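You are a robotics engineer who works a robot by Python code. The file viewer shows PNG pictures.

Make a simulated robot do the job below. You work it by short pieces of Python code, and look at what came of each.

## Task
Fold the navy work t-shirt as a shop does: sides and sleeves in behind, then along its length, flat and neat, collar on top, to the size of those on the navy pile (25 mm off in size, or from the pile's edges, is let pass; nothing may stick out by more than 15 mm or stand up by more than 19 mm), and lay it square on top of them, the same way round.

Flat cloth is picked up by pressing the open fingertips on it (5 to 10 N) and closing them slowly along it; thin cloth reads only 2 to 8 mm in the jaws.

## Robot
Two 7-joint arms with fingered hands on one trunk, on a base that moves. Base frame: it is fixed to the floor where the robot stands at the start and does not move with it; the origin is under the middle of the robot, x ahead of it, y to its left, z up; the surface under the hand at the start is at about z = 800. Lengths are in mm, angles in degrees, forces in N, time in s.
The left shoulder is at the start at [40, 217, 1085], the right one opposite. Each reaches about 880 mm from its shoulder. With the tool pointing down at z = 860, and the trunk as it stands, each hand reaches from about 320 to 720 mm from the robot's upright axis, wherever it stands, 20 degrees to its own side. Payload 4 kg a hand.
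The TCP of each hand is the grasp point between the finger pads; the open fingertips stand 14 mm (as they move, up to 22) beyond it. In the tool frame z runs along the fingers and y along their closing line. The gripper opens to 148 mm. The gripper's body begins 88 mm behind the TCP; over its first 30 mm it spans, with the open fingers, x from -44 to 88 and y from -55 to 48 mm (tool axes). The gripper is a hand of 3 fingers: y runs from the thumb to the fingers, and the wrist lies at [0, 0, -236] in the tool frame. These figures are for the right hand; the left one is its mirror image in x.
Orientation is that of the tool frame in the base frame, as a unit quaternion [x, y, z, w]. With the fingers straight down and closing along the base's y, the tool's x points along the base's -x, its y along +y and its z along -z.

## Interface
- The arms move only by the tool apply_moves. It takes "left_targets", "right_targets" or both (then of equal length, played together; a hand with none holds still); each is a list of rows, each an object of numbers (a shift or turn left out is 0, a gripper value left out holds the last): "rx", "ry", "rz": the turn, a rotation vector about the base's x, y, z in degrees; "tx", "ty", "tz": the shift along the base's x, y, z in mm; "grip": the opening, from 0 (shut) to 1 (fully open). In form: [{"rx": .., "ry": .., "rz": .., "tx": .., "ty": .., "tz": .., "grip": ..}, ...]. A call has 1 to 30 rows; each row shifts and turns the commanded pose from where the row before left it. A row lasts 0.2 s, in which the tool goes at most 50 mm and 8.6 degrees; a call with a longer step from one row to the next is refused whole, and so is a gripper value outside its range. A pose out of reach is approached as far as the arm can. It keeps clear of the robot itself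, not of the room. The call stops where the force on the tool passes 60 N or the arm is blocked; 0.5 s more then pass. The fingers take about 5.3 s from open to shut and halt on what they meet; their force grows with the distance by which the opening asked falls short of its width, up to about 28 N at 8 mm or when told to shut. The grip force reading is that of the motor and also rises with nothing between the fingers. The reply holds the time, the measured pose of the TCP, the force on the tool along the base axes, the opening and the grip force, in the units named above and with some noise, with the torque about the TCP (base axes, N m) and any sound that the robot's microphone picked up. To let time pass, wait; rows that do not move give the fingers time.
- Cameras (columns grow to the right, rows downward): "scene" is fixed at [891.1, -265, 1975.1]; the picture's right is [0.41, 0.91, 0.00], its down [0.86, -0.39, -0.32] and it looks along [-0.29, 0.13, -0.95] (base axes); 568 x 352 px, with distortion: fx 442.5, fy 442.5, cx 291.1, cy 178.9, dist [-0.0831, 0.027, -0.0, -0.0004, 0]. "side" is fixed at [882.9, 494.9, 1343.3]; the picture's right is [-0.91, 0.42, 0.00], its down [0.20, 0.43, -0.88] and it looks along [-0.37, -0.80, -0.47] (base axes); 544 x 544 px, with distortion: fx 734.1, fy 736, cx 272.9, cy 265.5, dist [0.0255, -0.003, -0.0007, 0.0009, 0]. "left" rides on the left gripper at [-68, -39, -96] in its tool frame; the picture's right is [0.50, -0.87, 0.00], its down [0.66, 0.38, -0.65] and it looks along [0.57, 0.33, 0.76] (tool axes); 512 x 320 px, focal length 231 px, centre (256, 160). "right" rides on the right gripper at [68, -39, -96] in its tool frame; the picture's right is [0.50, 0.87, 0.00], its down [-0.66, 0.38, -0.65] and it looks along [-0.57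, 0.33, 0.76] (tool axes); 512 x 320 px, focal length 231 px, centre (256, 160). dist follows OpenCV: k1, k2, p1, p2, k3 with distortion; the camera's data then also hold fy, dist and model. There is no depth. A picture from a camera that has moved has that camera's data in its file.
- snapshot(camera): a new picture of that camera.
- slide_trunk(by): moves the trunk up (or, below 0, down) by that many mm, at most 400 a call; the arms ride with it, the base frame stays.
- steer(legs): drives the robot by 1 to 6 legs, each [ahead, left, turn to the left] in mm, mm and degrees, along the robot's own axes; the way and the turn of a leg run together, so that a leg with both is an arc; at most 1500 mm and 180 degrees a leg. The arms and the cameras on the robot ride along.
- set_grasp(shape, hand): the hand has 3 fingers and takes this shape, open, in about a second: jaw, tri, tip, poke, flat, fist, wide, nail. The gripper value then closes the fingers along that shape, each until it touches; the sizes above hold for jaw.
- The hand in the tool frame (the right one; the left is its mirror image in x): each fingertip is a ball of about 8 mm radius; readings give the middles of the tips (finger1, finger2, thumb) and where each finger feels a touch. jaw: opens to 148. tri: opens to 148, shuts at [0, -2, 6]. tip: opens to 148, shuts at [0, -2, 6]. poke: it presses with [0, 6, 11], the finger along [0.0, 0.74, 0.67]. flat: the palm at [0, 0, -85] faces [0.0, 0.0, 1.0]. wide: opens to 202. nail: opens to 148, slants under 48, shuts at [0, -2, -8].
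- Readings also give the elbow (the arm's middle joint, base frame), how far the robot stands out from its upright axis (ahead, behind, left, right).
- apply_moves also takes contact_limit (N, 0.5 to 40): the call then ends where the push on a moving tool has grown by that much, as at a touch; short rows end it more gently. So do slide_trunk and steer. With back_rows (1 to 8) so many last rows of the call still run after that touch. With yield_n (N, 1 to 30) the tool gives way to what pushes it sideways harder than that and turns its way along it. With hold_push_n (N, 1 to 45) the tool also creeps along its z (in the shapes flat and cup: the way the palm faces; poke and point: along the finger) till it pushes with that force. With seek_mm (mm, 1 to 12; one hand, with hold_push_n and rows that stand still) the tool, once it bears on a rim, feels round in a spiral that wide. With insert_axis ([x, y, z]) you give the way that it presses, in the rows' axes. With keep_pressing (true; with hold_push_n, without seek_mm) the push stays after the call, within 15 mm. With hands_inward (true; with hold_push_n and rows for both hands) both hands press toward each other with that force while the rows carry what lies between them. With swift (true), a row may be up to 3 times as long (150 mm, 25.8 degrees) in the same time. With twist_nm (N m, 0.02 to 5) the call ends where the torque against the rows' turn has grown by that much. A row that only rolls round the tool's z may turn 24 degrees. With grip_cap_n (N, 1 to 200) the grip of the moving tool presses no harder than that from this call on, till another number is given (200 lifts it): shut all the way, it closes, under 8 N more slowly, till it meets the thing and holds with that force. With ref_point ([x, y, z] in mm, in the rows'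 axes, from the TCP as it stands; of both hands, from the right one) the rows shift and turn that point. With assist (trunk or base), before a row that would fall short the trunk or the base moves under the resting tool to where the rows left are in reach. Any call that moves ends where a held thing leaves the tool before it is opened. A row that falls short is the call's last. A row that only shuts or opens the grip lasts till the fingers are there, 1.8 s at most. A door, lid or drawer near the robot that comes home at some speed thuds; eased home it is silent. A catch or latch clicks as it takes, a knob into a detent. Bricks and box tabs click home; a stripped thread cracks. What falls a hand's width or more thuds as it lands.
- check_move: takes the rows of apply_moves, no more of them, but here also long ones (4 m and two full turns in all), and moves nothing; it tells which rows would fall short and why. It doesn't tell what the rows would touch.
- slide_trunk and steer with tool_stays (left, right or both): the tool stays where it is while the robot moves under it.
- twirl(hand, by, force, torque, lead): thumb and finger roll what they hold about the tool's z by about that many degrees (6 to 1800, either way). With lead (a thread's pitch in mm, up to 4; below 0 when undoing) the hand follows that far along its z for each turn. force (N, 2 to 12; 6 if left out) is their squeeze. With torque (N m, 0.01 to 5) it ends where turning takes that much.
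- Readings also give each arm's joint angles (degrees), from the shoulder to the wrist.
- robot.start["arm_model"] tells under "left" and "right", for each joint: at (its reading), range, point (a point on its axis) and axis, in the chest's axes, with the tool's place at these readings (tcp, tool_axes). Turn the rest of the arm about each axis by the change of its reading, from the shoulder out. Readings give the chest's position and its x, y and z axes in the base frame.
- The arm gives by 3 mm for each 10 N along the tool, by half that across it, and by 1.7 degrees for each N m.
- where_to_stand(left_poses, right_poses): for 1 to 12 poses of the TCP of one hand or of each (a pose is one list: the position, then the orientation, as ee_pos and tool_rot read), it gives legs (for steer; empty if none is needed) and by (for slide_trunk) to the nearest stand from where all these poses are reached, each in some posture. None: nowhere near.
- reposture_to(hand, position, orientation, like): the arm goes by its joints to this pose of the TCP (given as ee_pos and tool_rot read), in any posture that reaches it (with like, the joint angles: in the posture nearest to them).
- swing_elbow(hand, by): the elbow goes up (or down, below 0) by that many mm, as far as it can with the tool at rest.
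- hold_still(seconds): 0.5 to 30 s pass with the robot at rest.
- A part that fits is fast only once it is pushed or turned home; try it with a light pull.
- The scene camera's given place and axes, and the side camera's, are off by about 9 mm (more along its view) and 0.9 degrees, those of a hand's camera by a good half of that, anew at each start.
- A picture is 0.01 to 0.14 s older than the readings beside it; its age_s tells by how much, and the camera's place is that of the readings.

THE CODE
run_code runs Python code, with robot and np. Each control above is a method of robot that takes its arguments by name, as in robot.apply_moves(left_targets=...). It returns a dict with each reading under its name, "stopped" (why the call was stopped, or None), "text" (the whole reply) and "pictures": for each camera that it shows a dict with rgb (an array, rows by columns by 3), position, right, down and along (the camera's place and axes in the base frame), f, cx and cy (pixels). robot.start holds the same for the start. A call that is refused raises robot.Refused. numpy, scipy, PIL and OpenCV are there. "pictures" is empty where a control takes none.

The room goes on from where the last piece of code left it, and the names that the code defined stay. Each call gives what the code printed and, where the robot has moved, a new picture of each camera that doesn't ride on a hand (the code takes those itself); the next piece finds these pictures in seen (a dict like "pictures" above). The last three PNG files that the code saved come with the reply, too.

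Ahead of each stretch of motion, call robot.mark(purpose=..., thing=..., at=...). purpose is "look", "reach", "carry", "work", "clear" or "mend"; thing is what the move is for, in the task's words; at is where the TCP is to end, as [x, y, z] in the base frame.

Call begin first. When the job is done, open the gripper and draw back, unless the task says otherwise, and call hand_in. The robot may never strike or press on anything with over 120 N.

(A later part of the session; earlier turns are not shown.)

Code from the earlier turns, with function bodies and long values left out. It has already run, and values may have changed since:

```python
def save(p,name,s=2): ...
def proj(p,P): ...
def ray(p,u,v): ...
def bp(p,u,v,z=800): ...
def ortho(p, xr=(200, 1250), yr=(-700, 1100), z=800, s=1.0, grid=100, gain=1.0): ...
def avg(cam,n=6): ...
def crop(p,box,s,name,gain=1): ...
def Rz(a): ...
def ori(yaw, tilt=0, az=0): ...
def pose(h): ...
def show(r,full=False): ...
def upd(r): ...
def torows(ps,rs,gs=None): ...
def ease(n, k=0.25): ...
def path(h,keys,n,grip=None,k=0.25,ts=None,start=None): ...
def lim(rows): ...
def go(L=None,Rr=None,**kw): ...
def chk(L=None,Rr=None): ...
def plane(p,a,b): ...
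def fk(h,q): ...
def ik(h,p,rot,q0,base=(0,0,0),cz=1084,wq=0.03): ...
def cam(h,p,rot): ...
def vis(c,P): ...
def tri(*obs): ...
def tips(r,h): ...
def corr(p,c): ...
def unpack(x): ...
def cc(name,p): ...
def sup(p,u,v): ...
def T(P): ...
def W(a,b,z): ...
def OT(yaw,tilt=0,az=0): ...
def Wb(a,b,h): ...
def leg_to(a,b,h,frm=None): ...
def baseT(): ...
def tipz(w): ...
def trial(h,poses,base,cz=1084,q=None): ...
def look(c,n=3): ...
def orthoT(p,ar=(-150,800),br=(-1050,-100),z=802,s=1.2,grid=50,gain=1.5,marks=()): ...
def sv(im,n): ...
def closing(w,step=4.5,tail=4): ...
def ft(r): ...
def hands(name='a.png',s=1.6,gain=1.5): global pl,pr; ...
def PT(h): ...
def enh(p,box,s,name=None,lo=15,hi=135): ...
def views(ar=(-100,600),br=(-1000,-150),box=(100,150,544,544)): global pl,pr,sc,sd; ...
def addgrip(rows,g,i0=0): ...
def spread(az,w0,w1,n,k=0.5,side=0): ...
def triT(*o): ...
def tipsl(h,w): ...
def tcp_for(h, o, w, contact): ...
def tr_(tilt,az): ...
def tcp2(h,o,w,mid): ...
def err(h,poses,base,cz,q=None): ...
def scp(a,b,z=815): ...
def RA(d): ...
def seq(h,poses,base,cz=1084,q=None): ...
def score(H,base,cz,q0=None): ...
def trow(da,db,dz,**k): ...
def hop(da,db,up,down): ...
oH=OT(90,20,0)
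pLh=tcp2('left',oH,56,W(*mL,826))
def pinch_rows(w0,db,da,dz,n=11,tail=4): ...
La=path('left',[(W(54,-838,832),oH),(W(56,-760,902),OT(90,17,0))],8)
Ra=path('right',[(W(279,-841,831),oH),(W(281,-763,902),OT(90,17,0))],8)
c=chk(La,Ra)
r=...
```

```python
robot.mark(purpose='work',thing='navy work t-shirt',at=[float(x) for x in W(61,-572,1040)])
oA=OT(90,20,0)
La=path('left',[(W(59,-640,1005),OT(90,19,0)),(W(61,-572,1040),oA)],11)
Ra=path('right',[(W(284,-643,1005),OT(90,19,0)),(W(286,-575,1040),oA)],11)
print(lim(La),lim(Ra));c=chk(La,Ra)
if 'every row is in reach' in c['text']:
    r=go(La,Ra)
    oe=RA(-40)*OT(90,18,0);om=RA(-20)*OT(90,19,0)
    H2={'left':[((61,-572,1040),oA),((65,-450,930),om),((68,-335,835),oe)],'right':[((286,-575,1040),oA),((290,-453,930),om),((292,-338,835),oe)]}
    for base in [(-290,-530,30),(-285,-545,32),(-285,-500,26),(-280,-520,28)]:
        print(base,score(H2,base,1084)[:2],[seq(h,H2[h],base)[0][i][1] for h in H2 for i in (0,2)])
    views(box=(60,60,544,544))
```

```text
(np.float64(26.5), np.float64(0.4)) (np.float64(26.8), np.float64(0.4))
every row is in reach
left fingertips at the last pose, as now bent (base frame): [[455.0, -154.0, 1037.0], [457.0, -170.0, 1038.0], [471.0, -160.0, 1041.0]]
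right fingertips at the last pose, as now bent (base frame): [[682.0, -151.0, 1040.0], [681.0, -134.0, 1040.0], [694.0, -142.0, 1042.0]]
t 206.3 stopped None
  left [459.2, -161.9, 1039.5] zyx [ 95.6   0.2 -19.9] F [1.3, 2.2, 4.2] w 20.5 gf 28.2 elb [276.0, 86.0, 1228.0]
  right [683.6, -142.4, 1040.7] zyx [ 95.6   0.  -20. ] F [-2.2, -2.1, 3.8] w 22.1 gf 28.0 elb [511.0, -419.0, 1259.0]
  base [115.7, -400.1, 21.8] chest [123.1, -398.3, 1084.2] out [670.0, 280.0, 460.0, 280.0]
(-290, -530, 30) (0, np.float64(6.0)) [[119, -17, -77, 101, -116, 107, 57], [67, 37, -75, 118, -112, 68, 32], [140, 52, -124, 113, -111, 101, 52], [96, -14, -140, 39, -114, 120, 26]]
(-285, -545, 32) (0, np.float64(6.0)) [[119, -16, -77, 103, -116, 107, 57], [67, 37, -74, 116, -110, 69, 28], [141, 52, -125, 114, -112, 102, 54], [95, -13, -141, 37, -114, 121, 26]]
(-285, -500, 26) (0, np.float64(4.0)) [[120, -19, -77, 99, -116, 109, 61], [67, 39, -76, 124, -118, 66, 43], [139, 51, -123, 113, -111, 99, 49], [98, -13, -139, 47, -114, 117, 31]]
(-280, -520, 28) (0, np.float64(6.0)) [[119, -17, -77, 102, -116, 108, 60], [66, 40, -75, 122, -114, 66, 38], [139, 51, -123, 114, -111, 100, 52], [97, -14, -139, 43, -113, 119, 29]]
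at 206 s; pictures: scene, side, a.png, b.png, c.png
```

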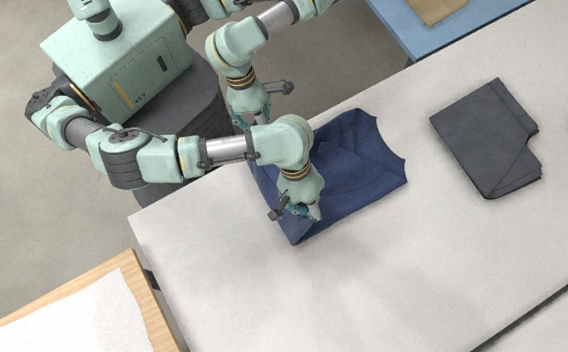

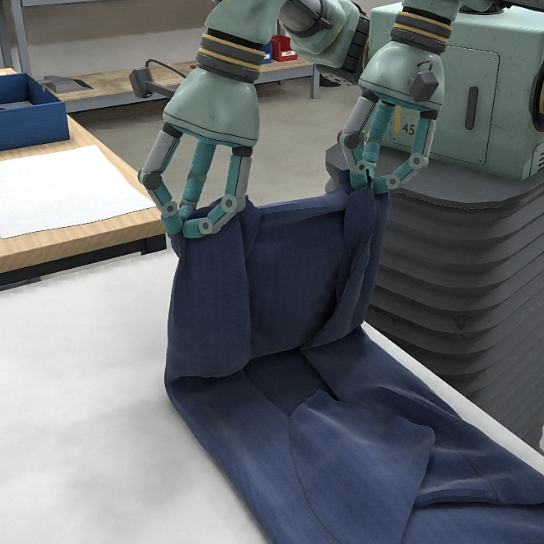

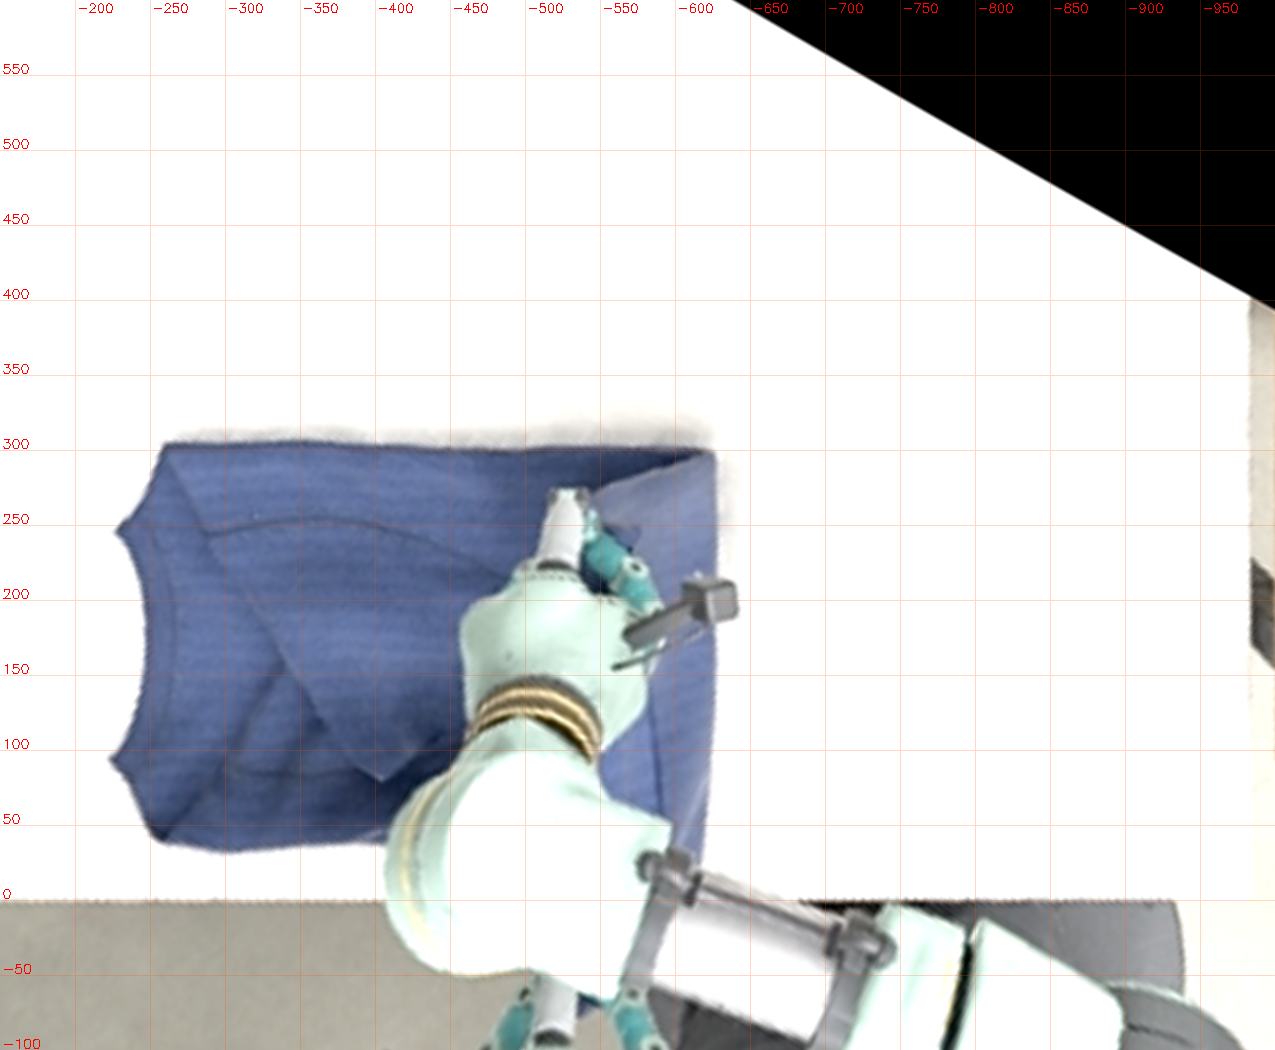

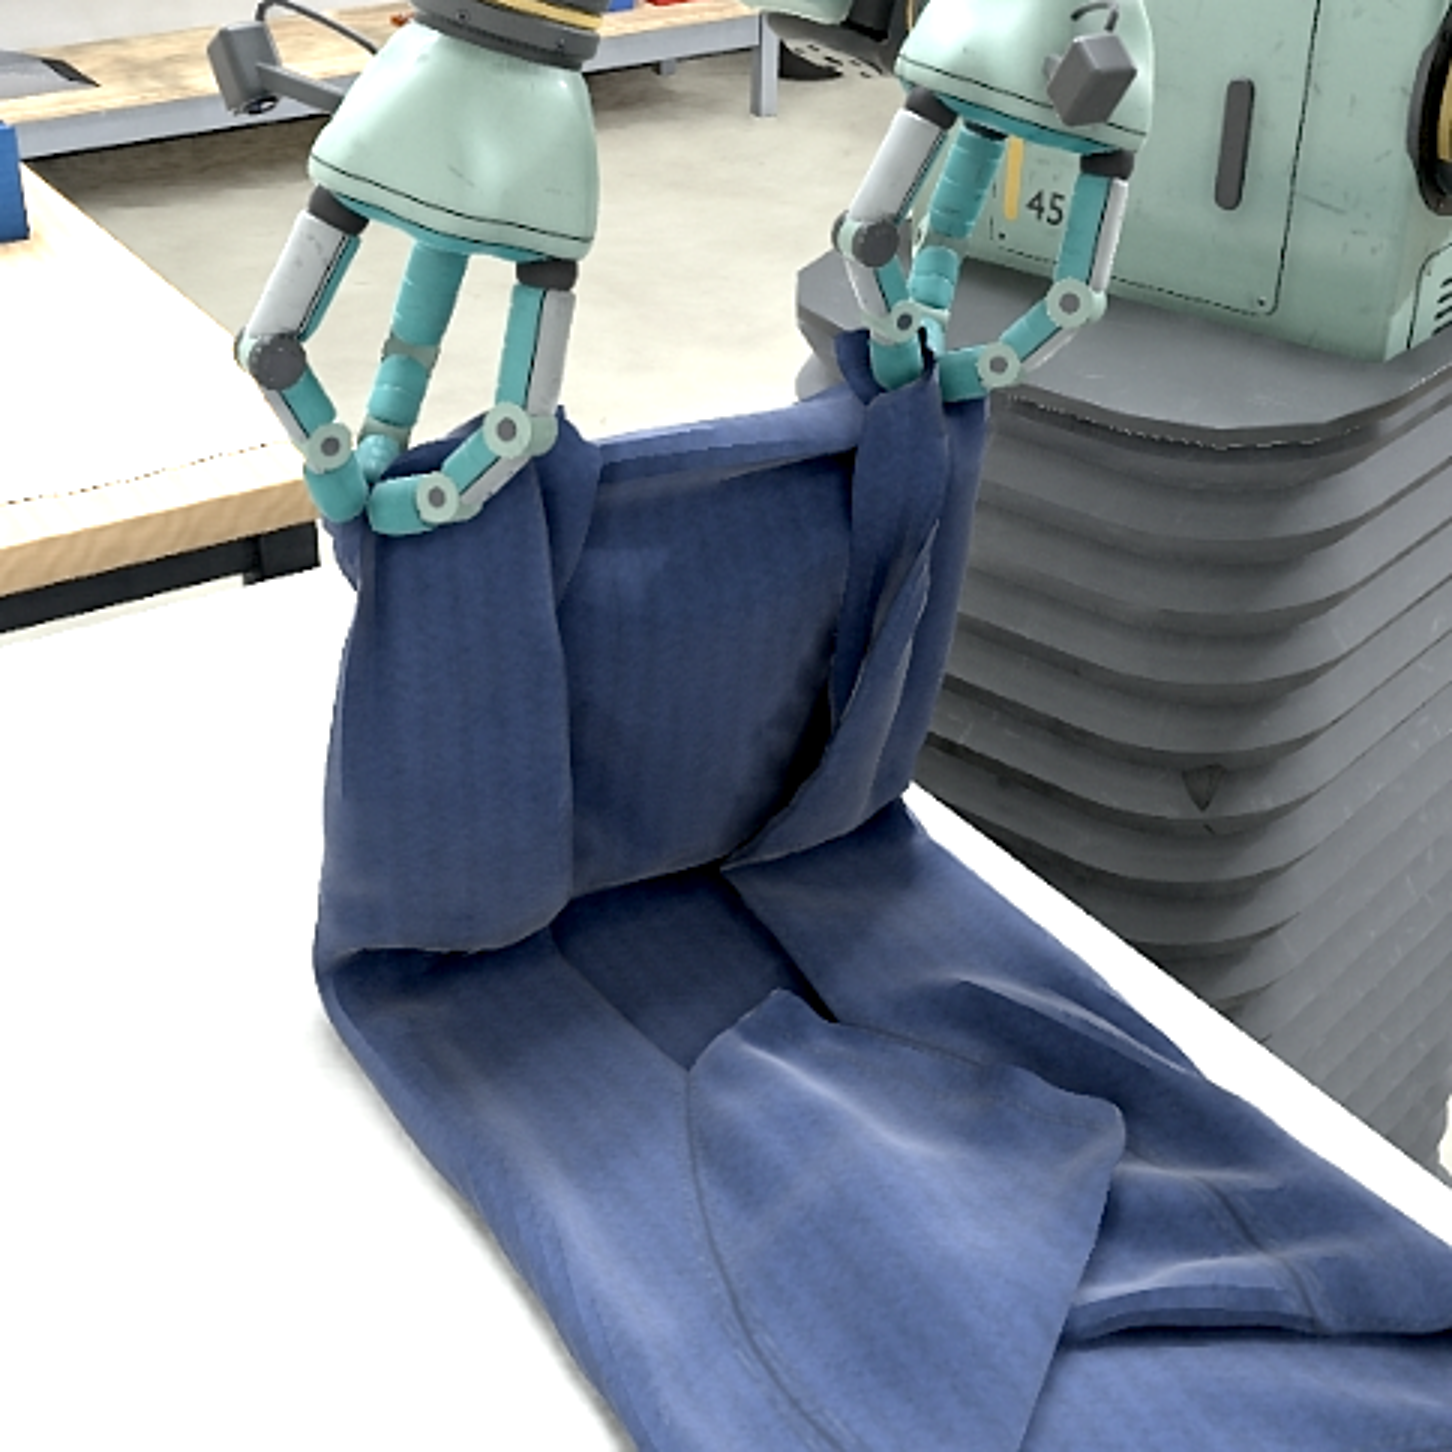

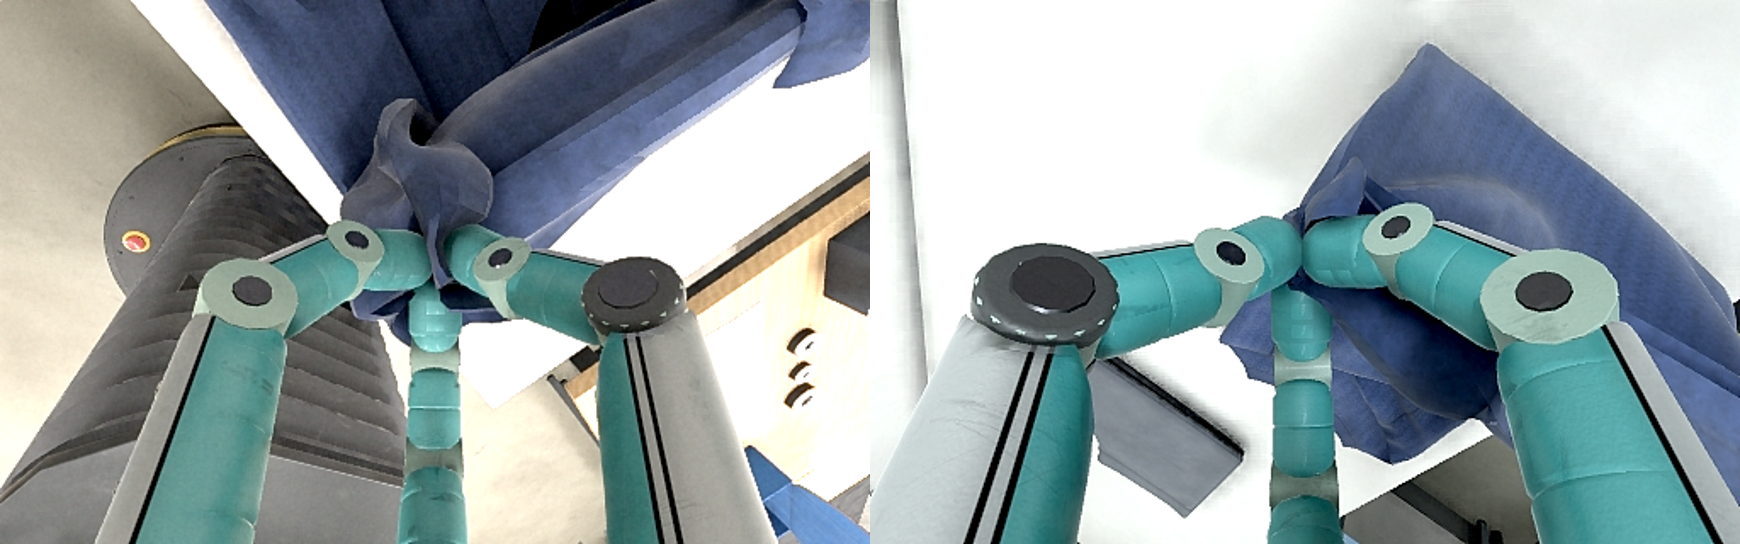

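```python
robot.mark(purpose='work',thing='navy work t-shirt',at=[float(x) for x in W(68,-345,845)])
r=upd(robot.steer(legs=[leg_to(-288,-535,30)],tool_stays='both'));show(r)
print(baseT(),PT('left'),PT('right'))
oe=RA(-38)*OT(90,16,0);om=RA(-14)*OT(90,19,0)
La=path('left',[(W(63,-520,1020),RA(-4)*oA),(W(65,-440,940),om),(W(67,-352,848),oe)],16)
Ra=path('right',[(W(288,-523,1020),RA(-4)*oA),(W(290,-443,940),om),(W(292,-355,848),oe)],16)
print(lim(La),lim(Ra));c=chk(La,Ra)
if 'every row is in reach' in c['text']:
    r=go(La,Ra); views(ar=(-100,450),br=(-750,-50),box=(130,200,544,544))
```

```text
t 211.9 stopped None
  left [461.7, -165.2, 1040.1] zyx [ 95.7   0.1 -20.1] F [0.2, 2.4, 3.6] w 20.5 gf 28.1 elb [336.0, 104.0, 1258.0]
  right [685.8, -146.6, 1040.1] zyx [ 95.3   0.  -20. ] F [-2.3, -1.3, 3.3] w 22.1 gf 27.8 elb [561.0, -431.0, 1276.0]
  base [111.8, -161.0, 35.2] chest [117.9, -161.2, 1083.7] out [520.0, 280.0, 280.0, 560.0]
[-284.8 -536.9   29.6] [  63.0707427  -575.04230754 1040.1       ] [ 287.91782408 -578.29192264 1040.1       ]
(np.float64(23.6), np.float64(4.3)) (np.float64(23.6), np.float64(4.3))
every row is in reach
left fingertips at the last pose, as now bent (base frame): [[438.0, 64.0, 841.0], [440.0, 52.0, 851.0], [456.0, 61.0, 848.0]]
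right fingertips at the last pose, as now bent (base frame): [[666.0, 72.0, 853.0], [665.0, 84.0, 841.0], [678.0, 80.0, 849.0]]
t 215.8 stopped None
  left [442.4, 58.8, 848.2] zyx [ 95.8  38.1 -16. ] F [-0.6, 3.6, 2.7] w 20.1 gf 28.4 elb [150.0, 367.0, 989.0]
  right [667.0, 78.1, 848.5] zyx [ 95.6  38.1 -16.2] F [-0.3, -1.3, 4.4] w 19.5 gf 28.2 elb [517.0, -47.0, 1127.0]
  base [111.7, -161.1, 35.2] chest [116.9, -157.4, 1083.5] out [660.0, 280.0, 480.0, 280.0]
at 216 s; pictures: scene, side, a.png, b.png, c.png
```

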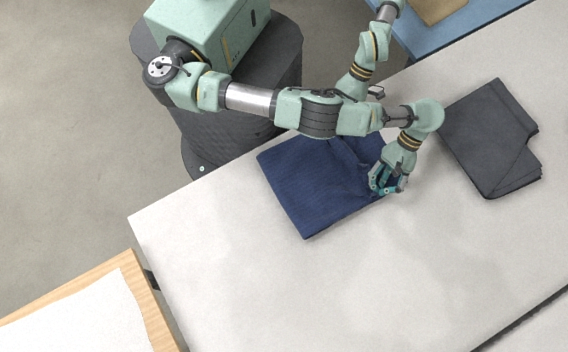

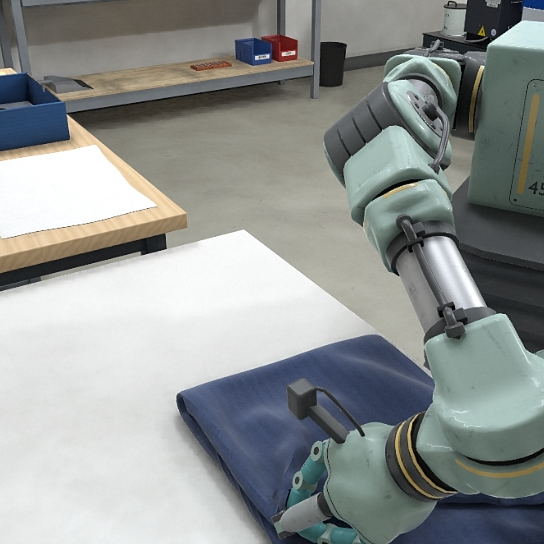

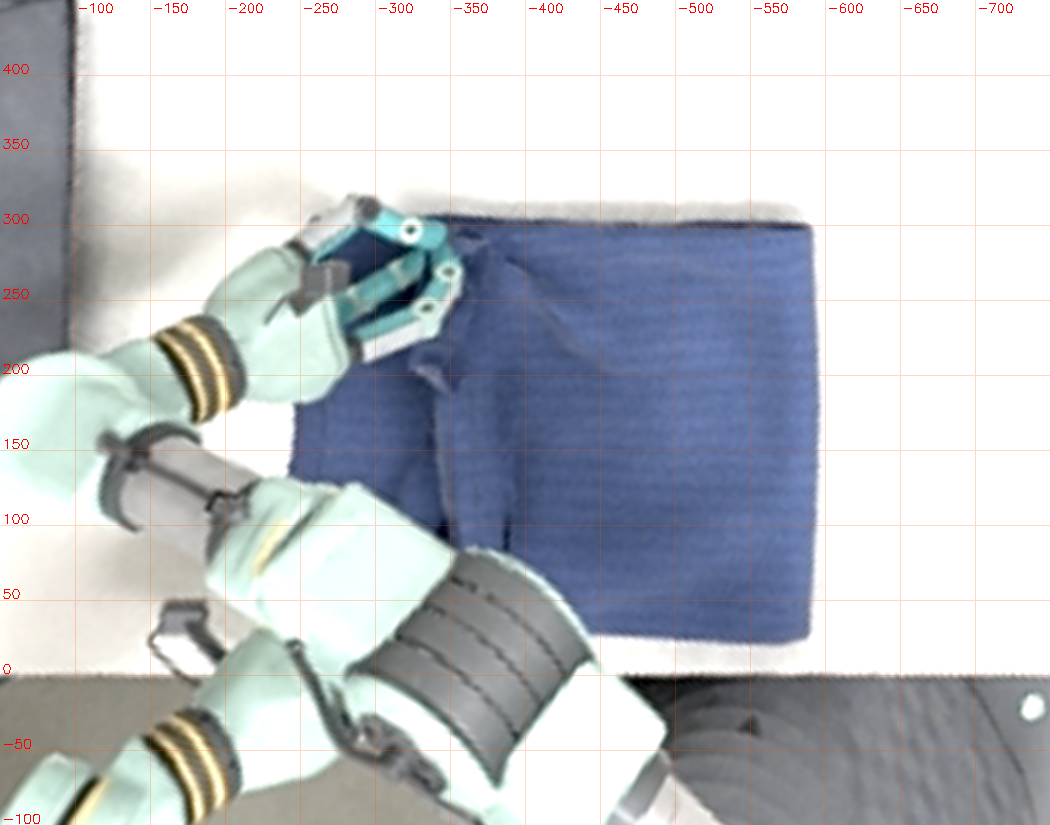

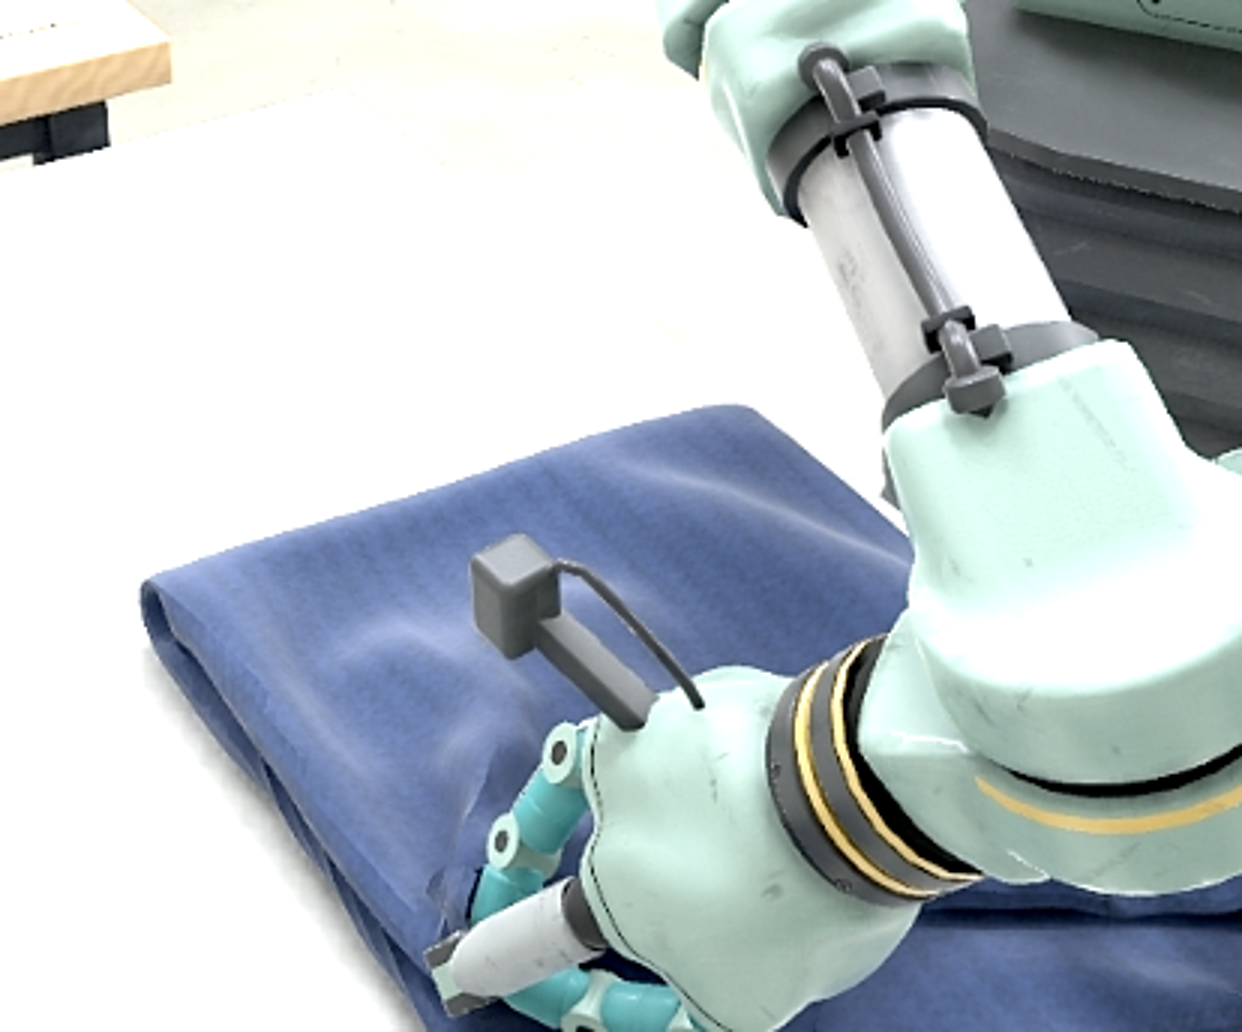

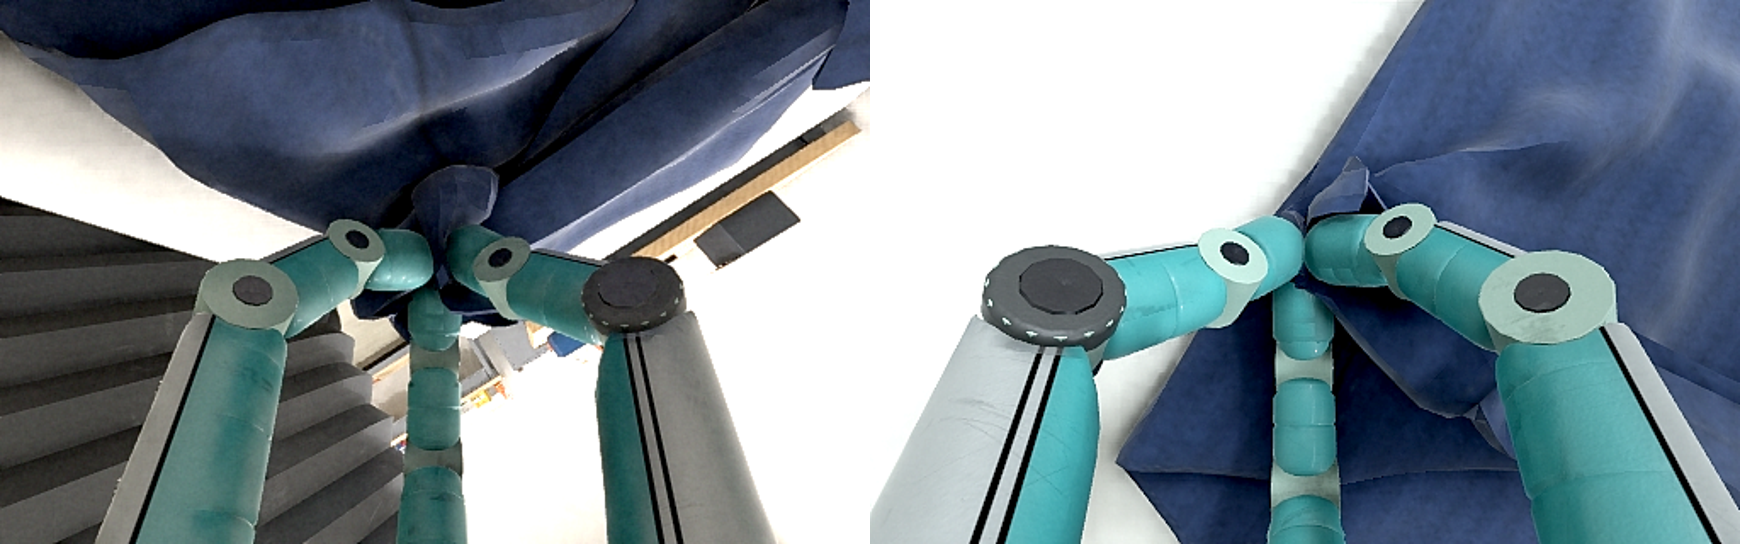

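```python
robot.mark(purpose='work',thing='navy work t-shirt',at=[float(x) for x in W(67,-333,846)])
eL=(W(68,-333,840),oe);eR=(W(291,-336,840),oe)
La=path('left',[eL],4);Ra=path('right',[eR],4)
for w in (24,29,34,39,44,44):
    La.append(trow(0,0,1.3,grip=w/148));Ra.append(trow(0,0,1.3,grip=w/148))
print(lim(La),lim(Ra));c=chk(La,Ra)
if 'every row is in reach' in c['text']:
    r=go(La,Ra); views(ar=(-100,450),br=(-750,-50),box=(130,200,544,544))
```

```text
(np.float64(5.8), np.float64(0.1)) (np.float64(5.7), np.float64(0.1))
every row is in reach
left fingertips at the last pose, as now bent (base frame): [[440.0, 82.0, 841.0], [440.0, 68.0, 850.0], [456.0, 78.0, 848.0]]
right fingertips at the last pose, as now bent (base frame): [[664.0, 88.0, 851.0], [662.0, 100.0, 841.0], [676.0, 97.0, 848.0]]
t 218.5 stopped None
  left [443.0, 76.9, 847.4] zyx [ 95.4  38.1 -16. ] F [-0.2, 4.1, 2.7] w 43.6 gf 0.0 elb [140.0, 372.0, 991.0]
  right [665.9, 95.4, 847.2] zyx [ 95.8  37.9 -15.6] F [-0.4, -0.5, 4.1] w 42.9 gf 0.1 elb [506.0, -34.0, 1105.0]
  base [111.7, -161.1, 35.2] chest [116.8, -157.0, 1083.5] out [670.0, 280.0, 490.0, 280.0]
at 219 s; pictures: scene, side, a.png, b.png, c.png
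```

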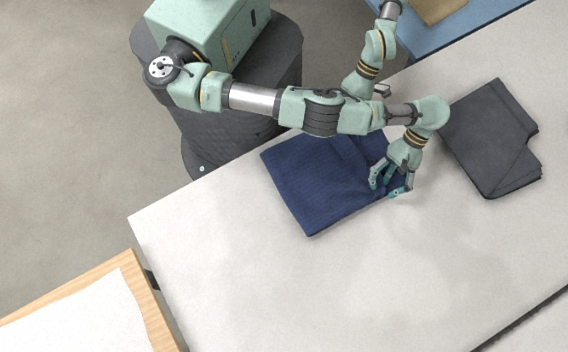

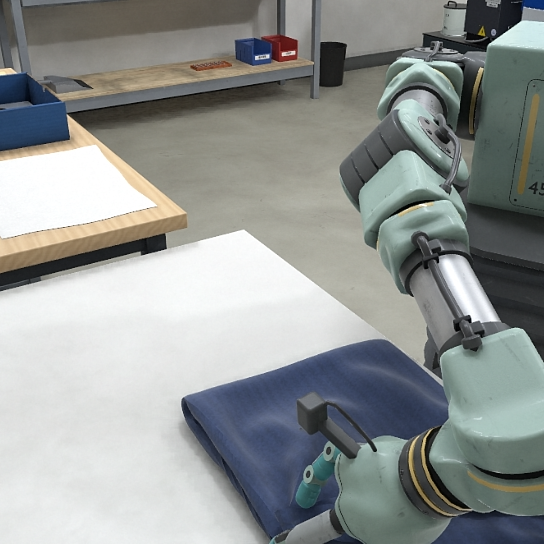

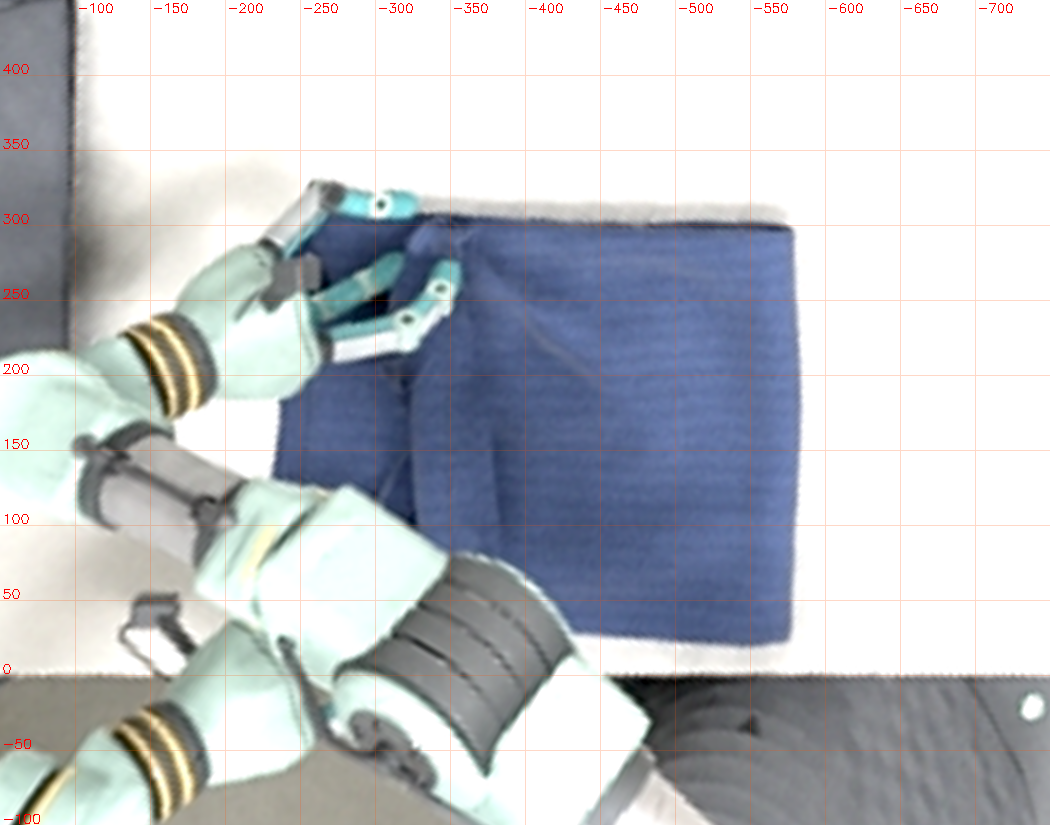

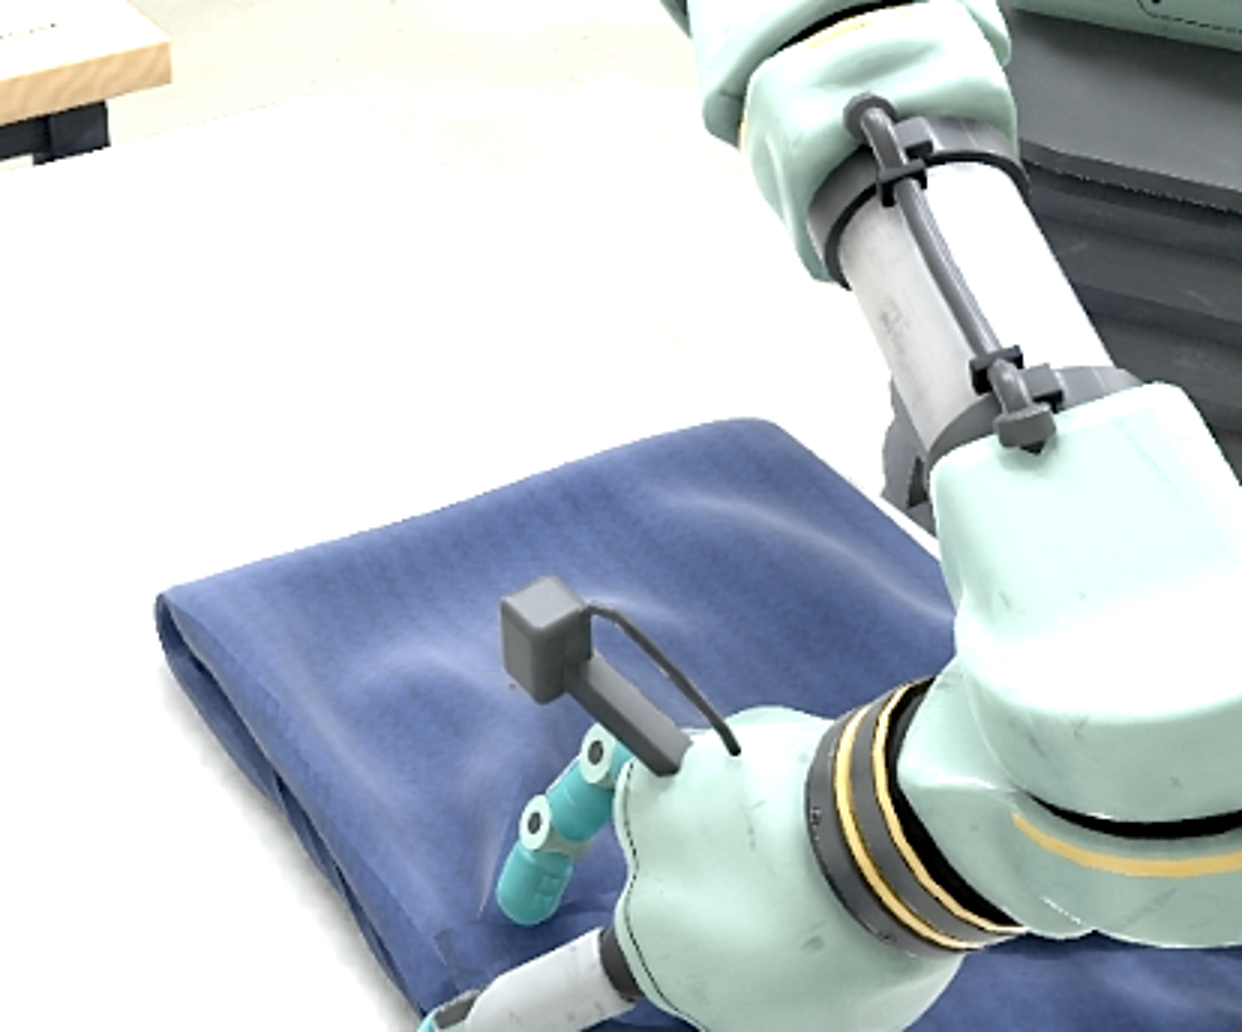

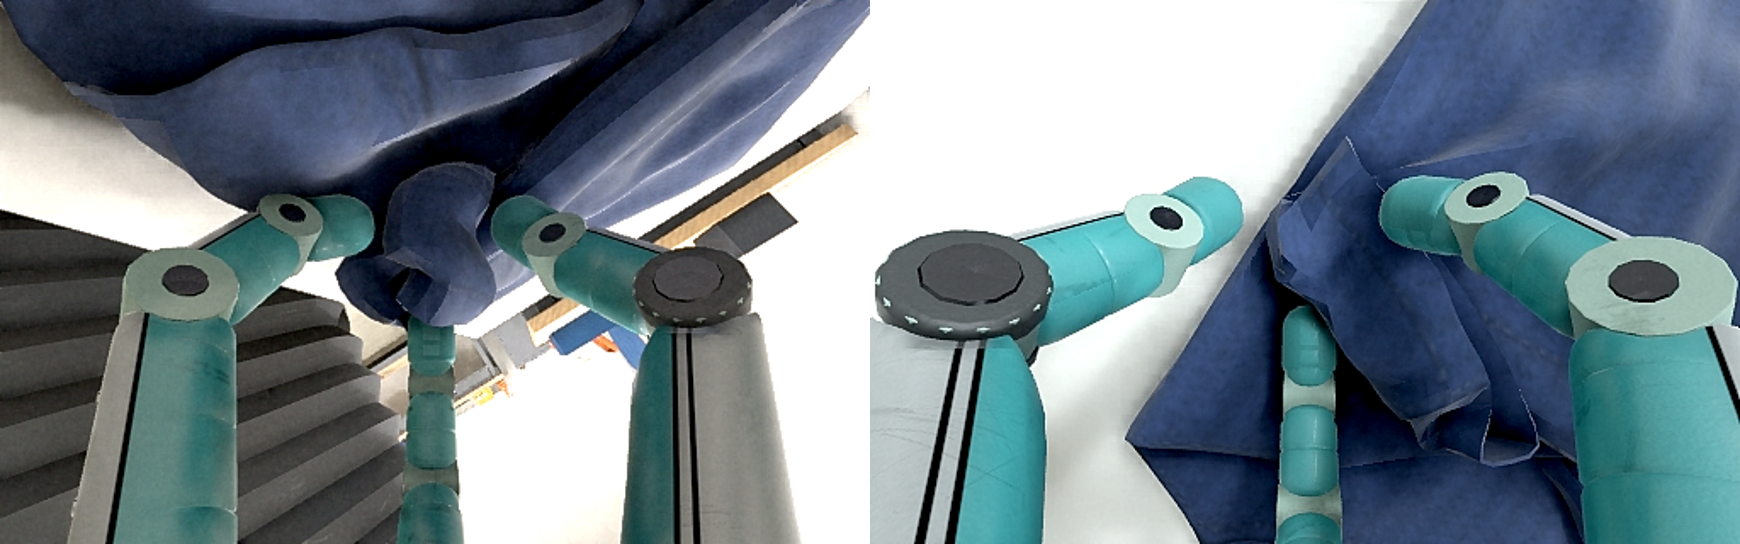

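```python
robot.mark(purpose='mend',thing='navy work t-shirt',at=[float(x) for x in W(76,-312,842)])
La=[];Ra=[]
for w in (38,32,26,20,14,0,0,0):
    dz=-1.5 if w>0 else 0
    La.append(trow(0,-0.6 if w else 0,dz,grip=w/148));Ra.append(trow(0,-0.6 if w else 0,dz,grip=w/148))
r=go(La,Ra);ft(r)
views(ar=(-100,450),br=(-750,-50),box=(130,200,544,544))
```

```text
t 220.8 stopped None
  left [443.3, 73.7, 840.2] zyx [ 95.4  38.2 -16. ] F [-0.4, 4.0, 2.9] w 15.8 gf 28.3 elb [141.0, 370.0, 986.0]
  right [666.0, 92.4, 839.9] zyx [ 95.8  37.9 -15.6] F [-0.7, -0.5, 4.6] w 14.2 gf 27.9 elb [510.0, -37.0, 1102.0]
  base [111.7, -161.1, 35.2] chest [116.9, -157.1, 1083.5] out [670.0, 280.0, 490.0, 280.0]
['left_finger_force: 28.3', 'left_fingertips: [[-9.9, 4.5, 3.2], [8.3, 4.4, 2.7], [-0.2, -11.3, 3.2]]', 'right_finger_force: 27.9', 'right_fingertips: [[8.4, 4.1, 2.7], [-7.8, 4.5, 3.2], [-0.1, -10.3, 3.5]]']
at 221 s; pictures: scene, side, a.png, b.png, c.png
```

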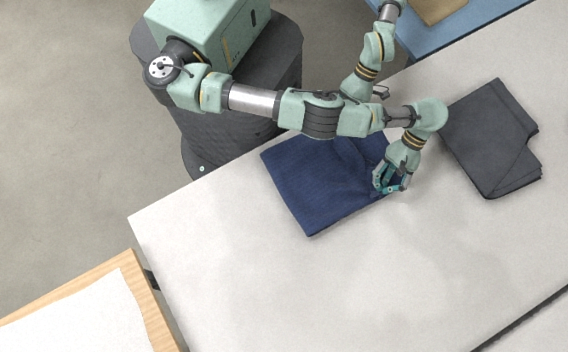

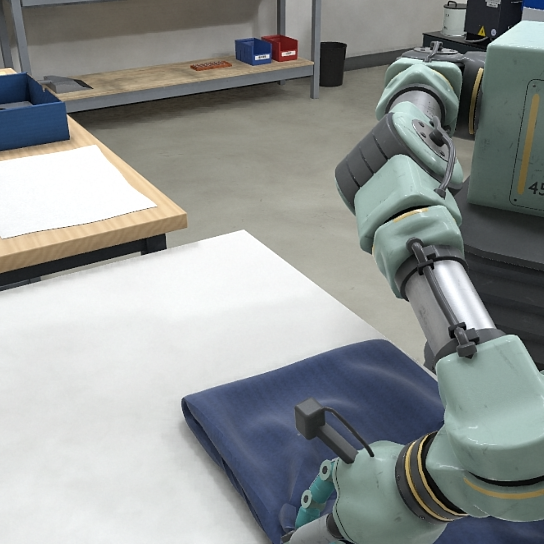

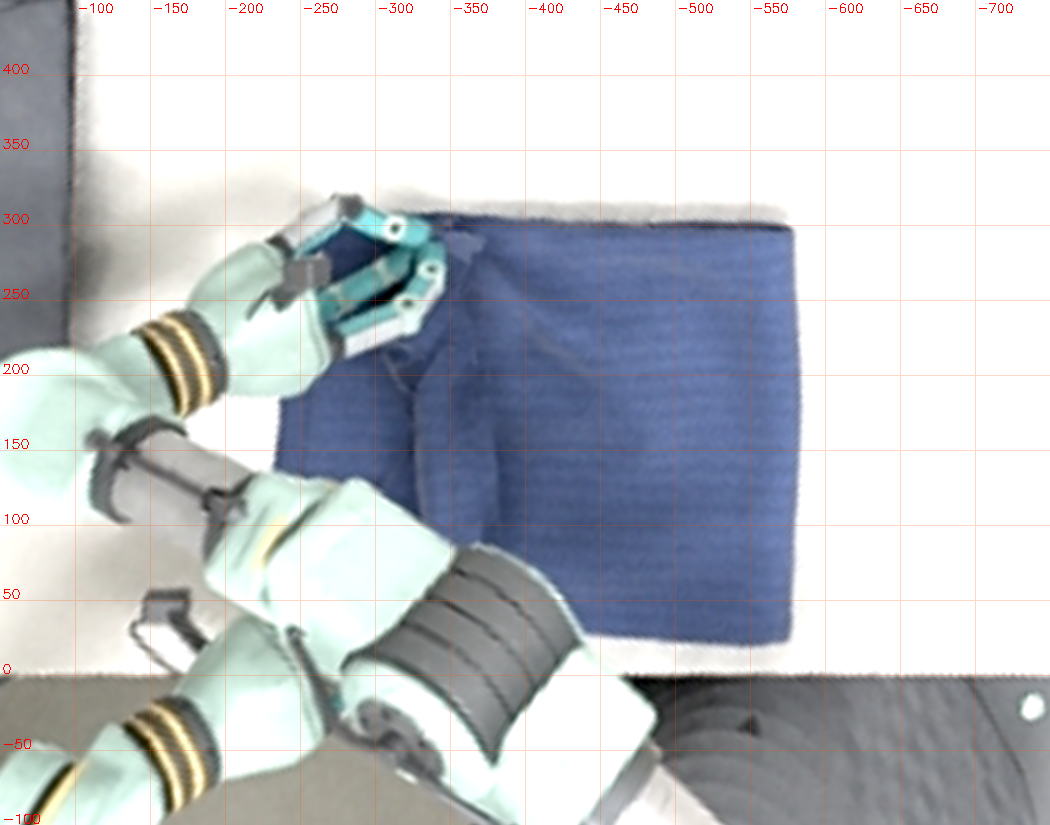

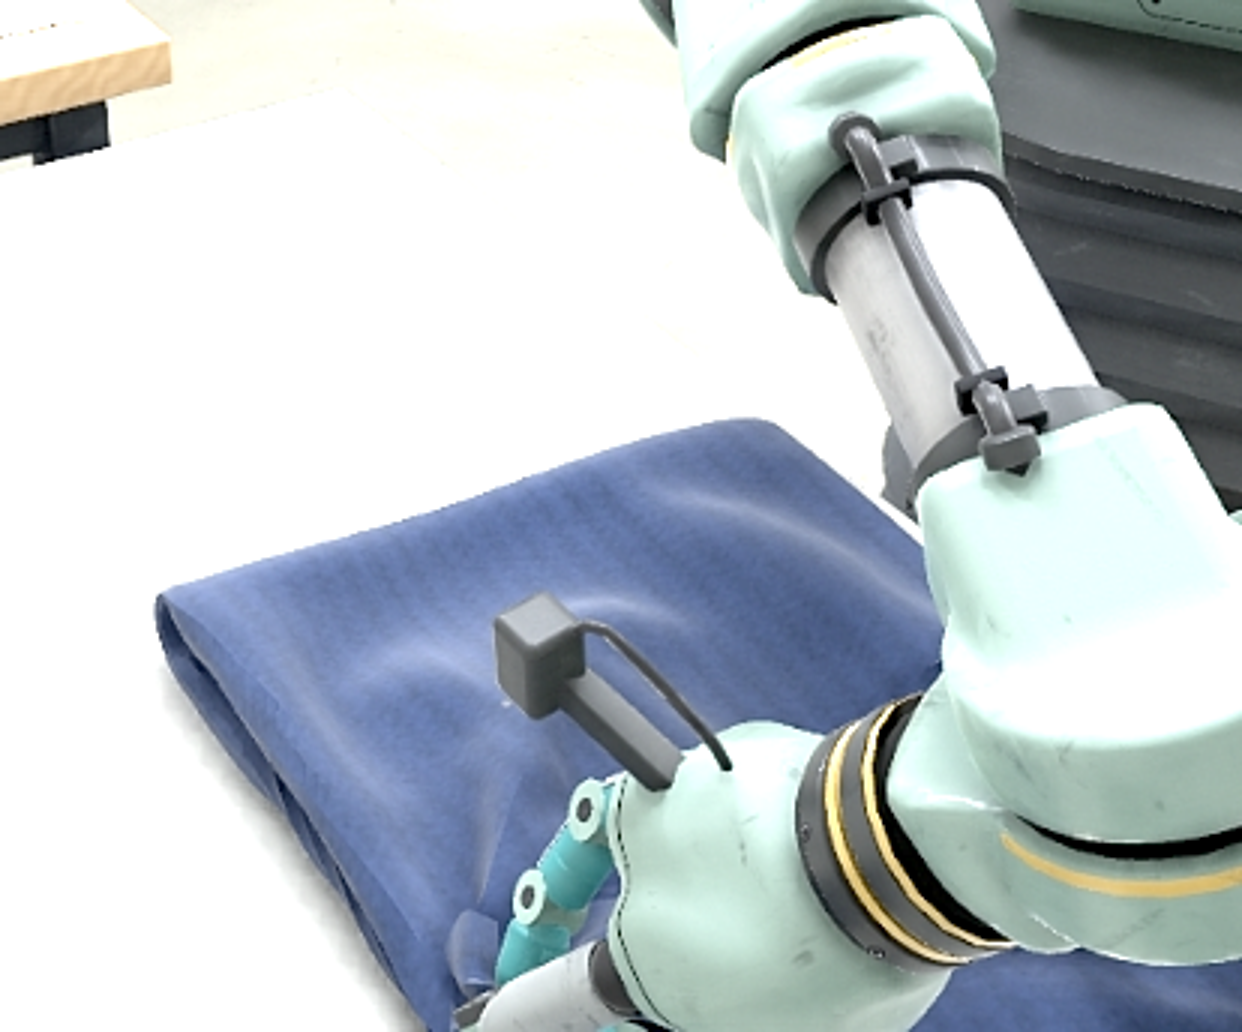

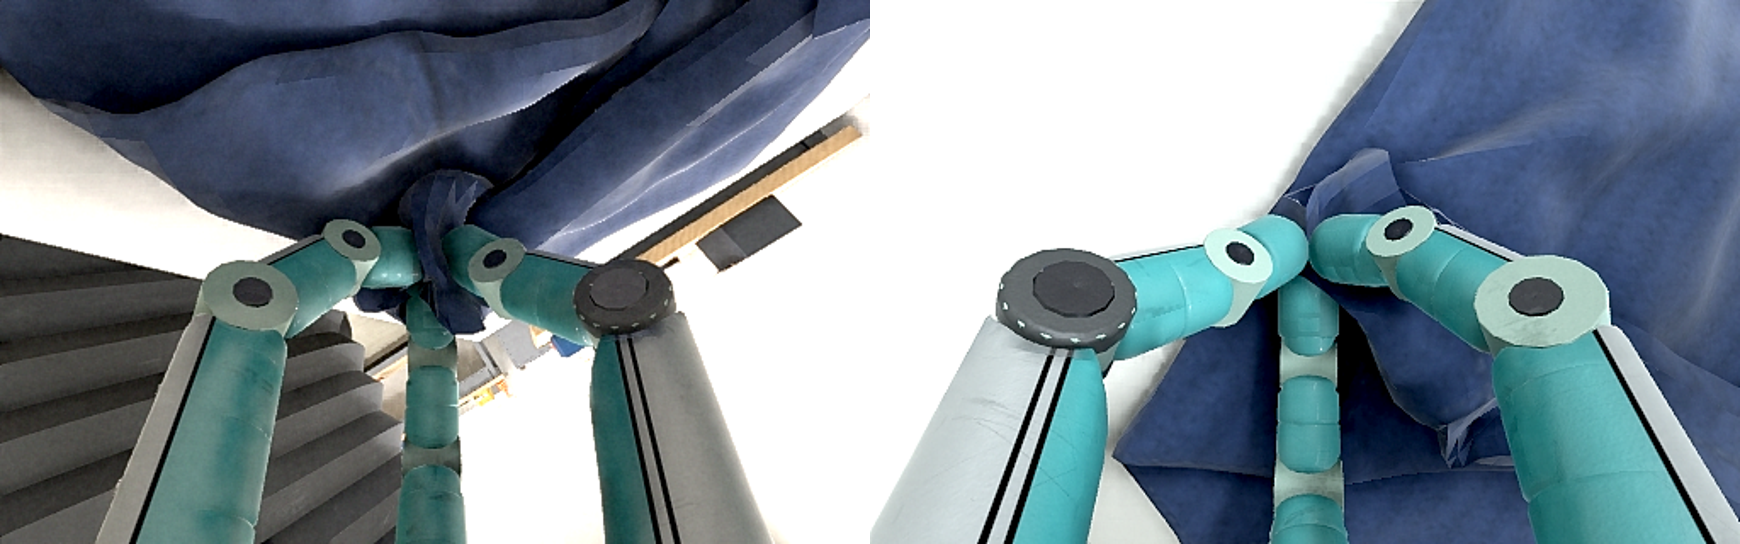

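```python
o1=RA(-34)*OT(90,16,0)
La=path('left',[(W(69,-364,872),o1)],5);Ra=path('right',[(W(292,-367,872),o1)],5)
r=go(La,Ra);ft(r)
views(ar=(-100,450),br=(-750,-50),box=(130,200,544,544))
```

```text
t 222.4 stopped None
  left [447.4, 45.3, 872.4] zyx [ 95.3  34.  -16.3] F [-0.3, 4.0, 2.5] w 15.8 gf 27.9 elb [177.0, 362.0, 1013.0]
  right [669.0, 63.9, 872.1] zyx [ 95.5  34.1 -15.9] F [-0.7, -0.8, 4.1] w 14.2 gf 28.5 elb [548.0, -83.0, 1148.0]
  base [111.7, -161.1, 35.2] chest [117.1, -157.5, 1083.5] out [650.0, 280.0, 460.0, 280.0]
['left_finger_force: 27.9', 'left_fingertips: [[-9.9, 4.5, 3.2], [8.3, 4.4, 2.7], [-0.2, -11.3, 3.2]]', 'right_finger_force: 28.5', 'right_fingertips: [[8.4, 4.1, 2.7], [-7.8, 4.5, 3.2], [-0.1, -10.3, 3.5]]']
at 222 s; pictures: scene, side, a.png, b.png, c.png
```

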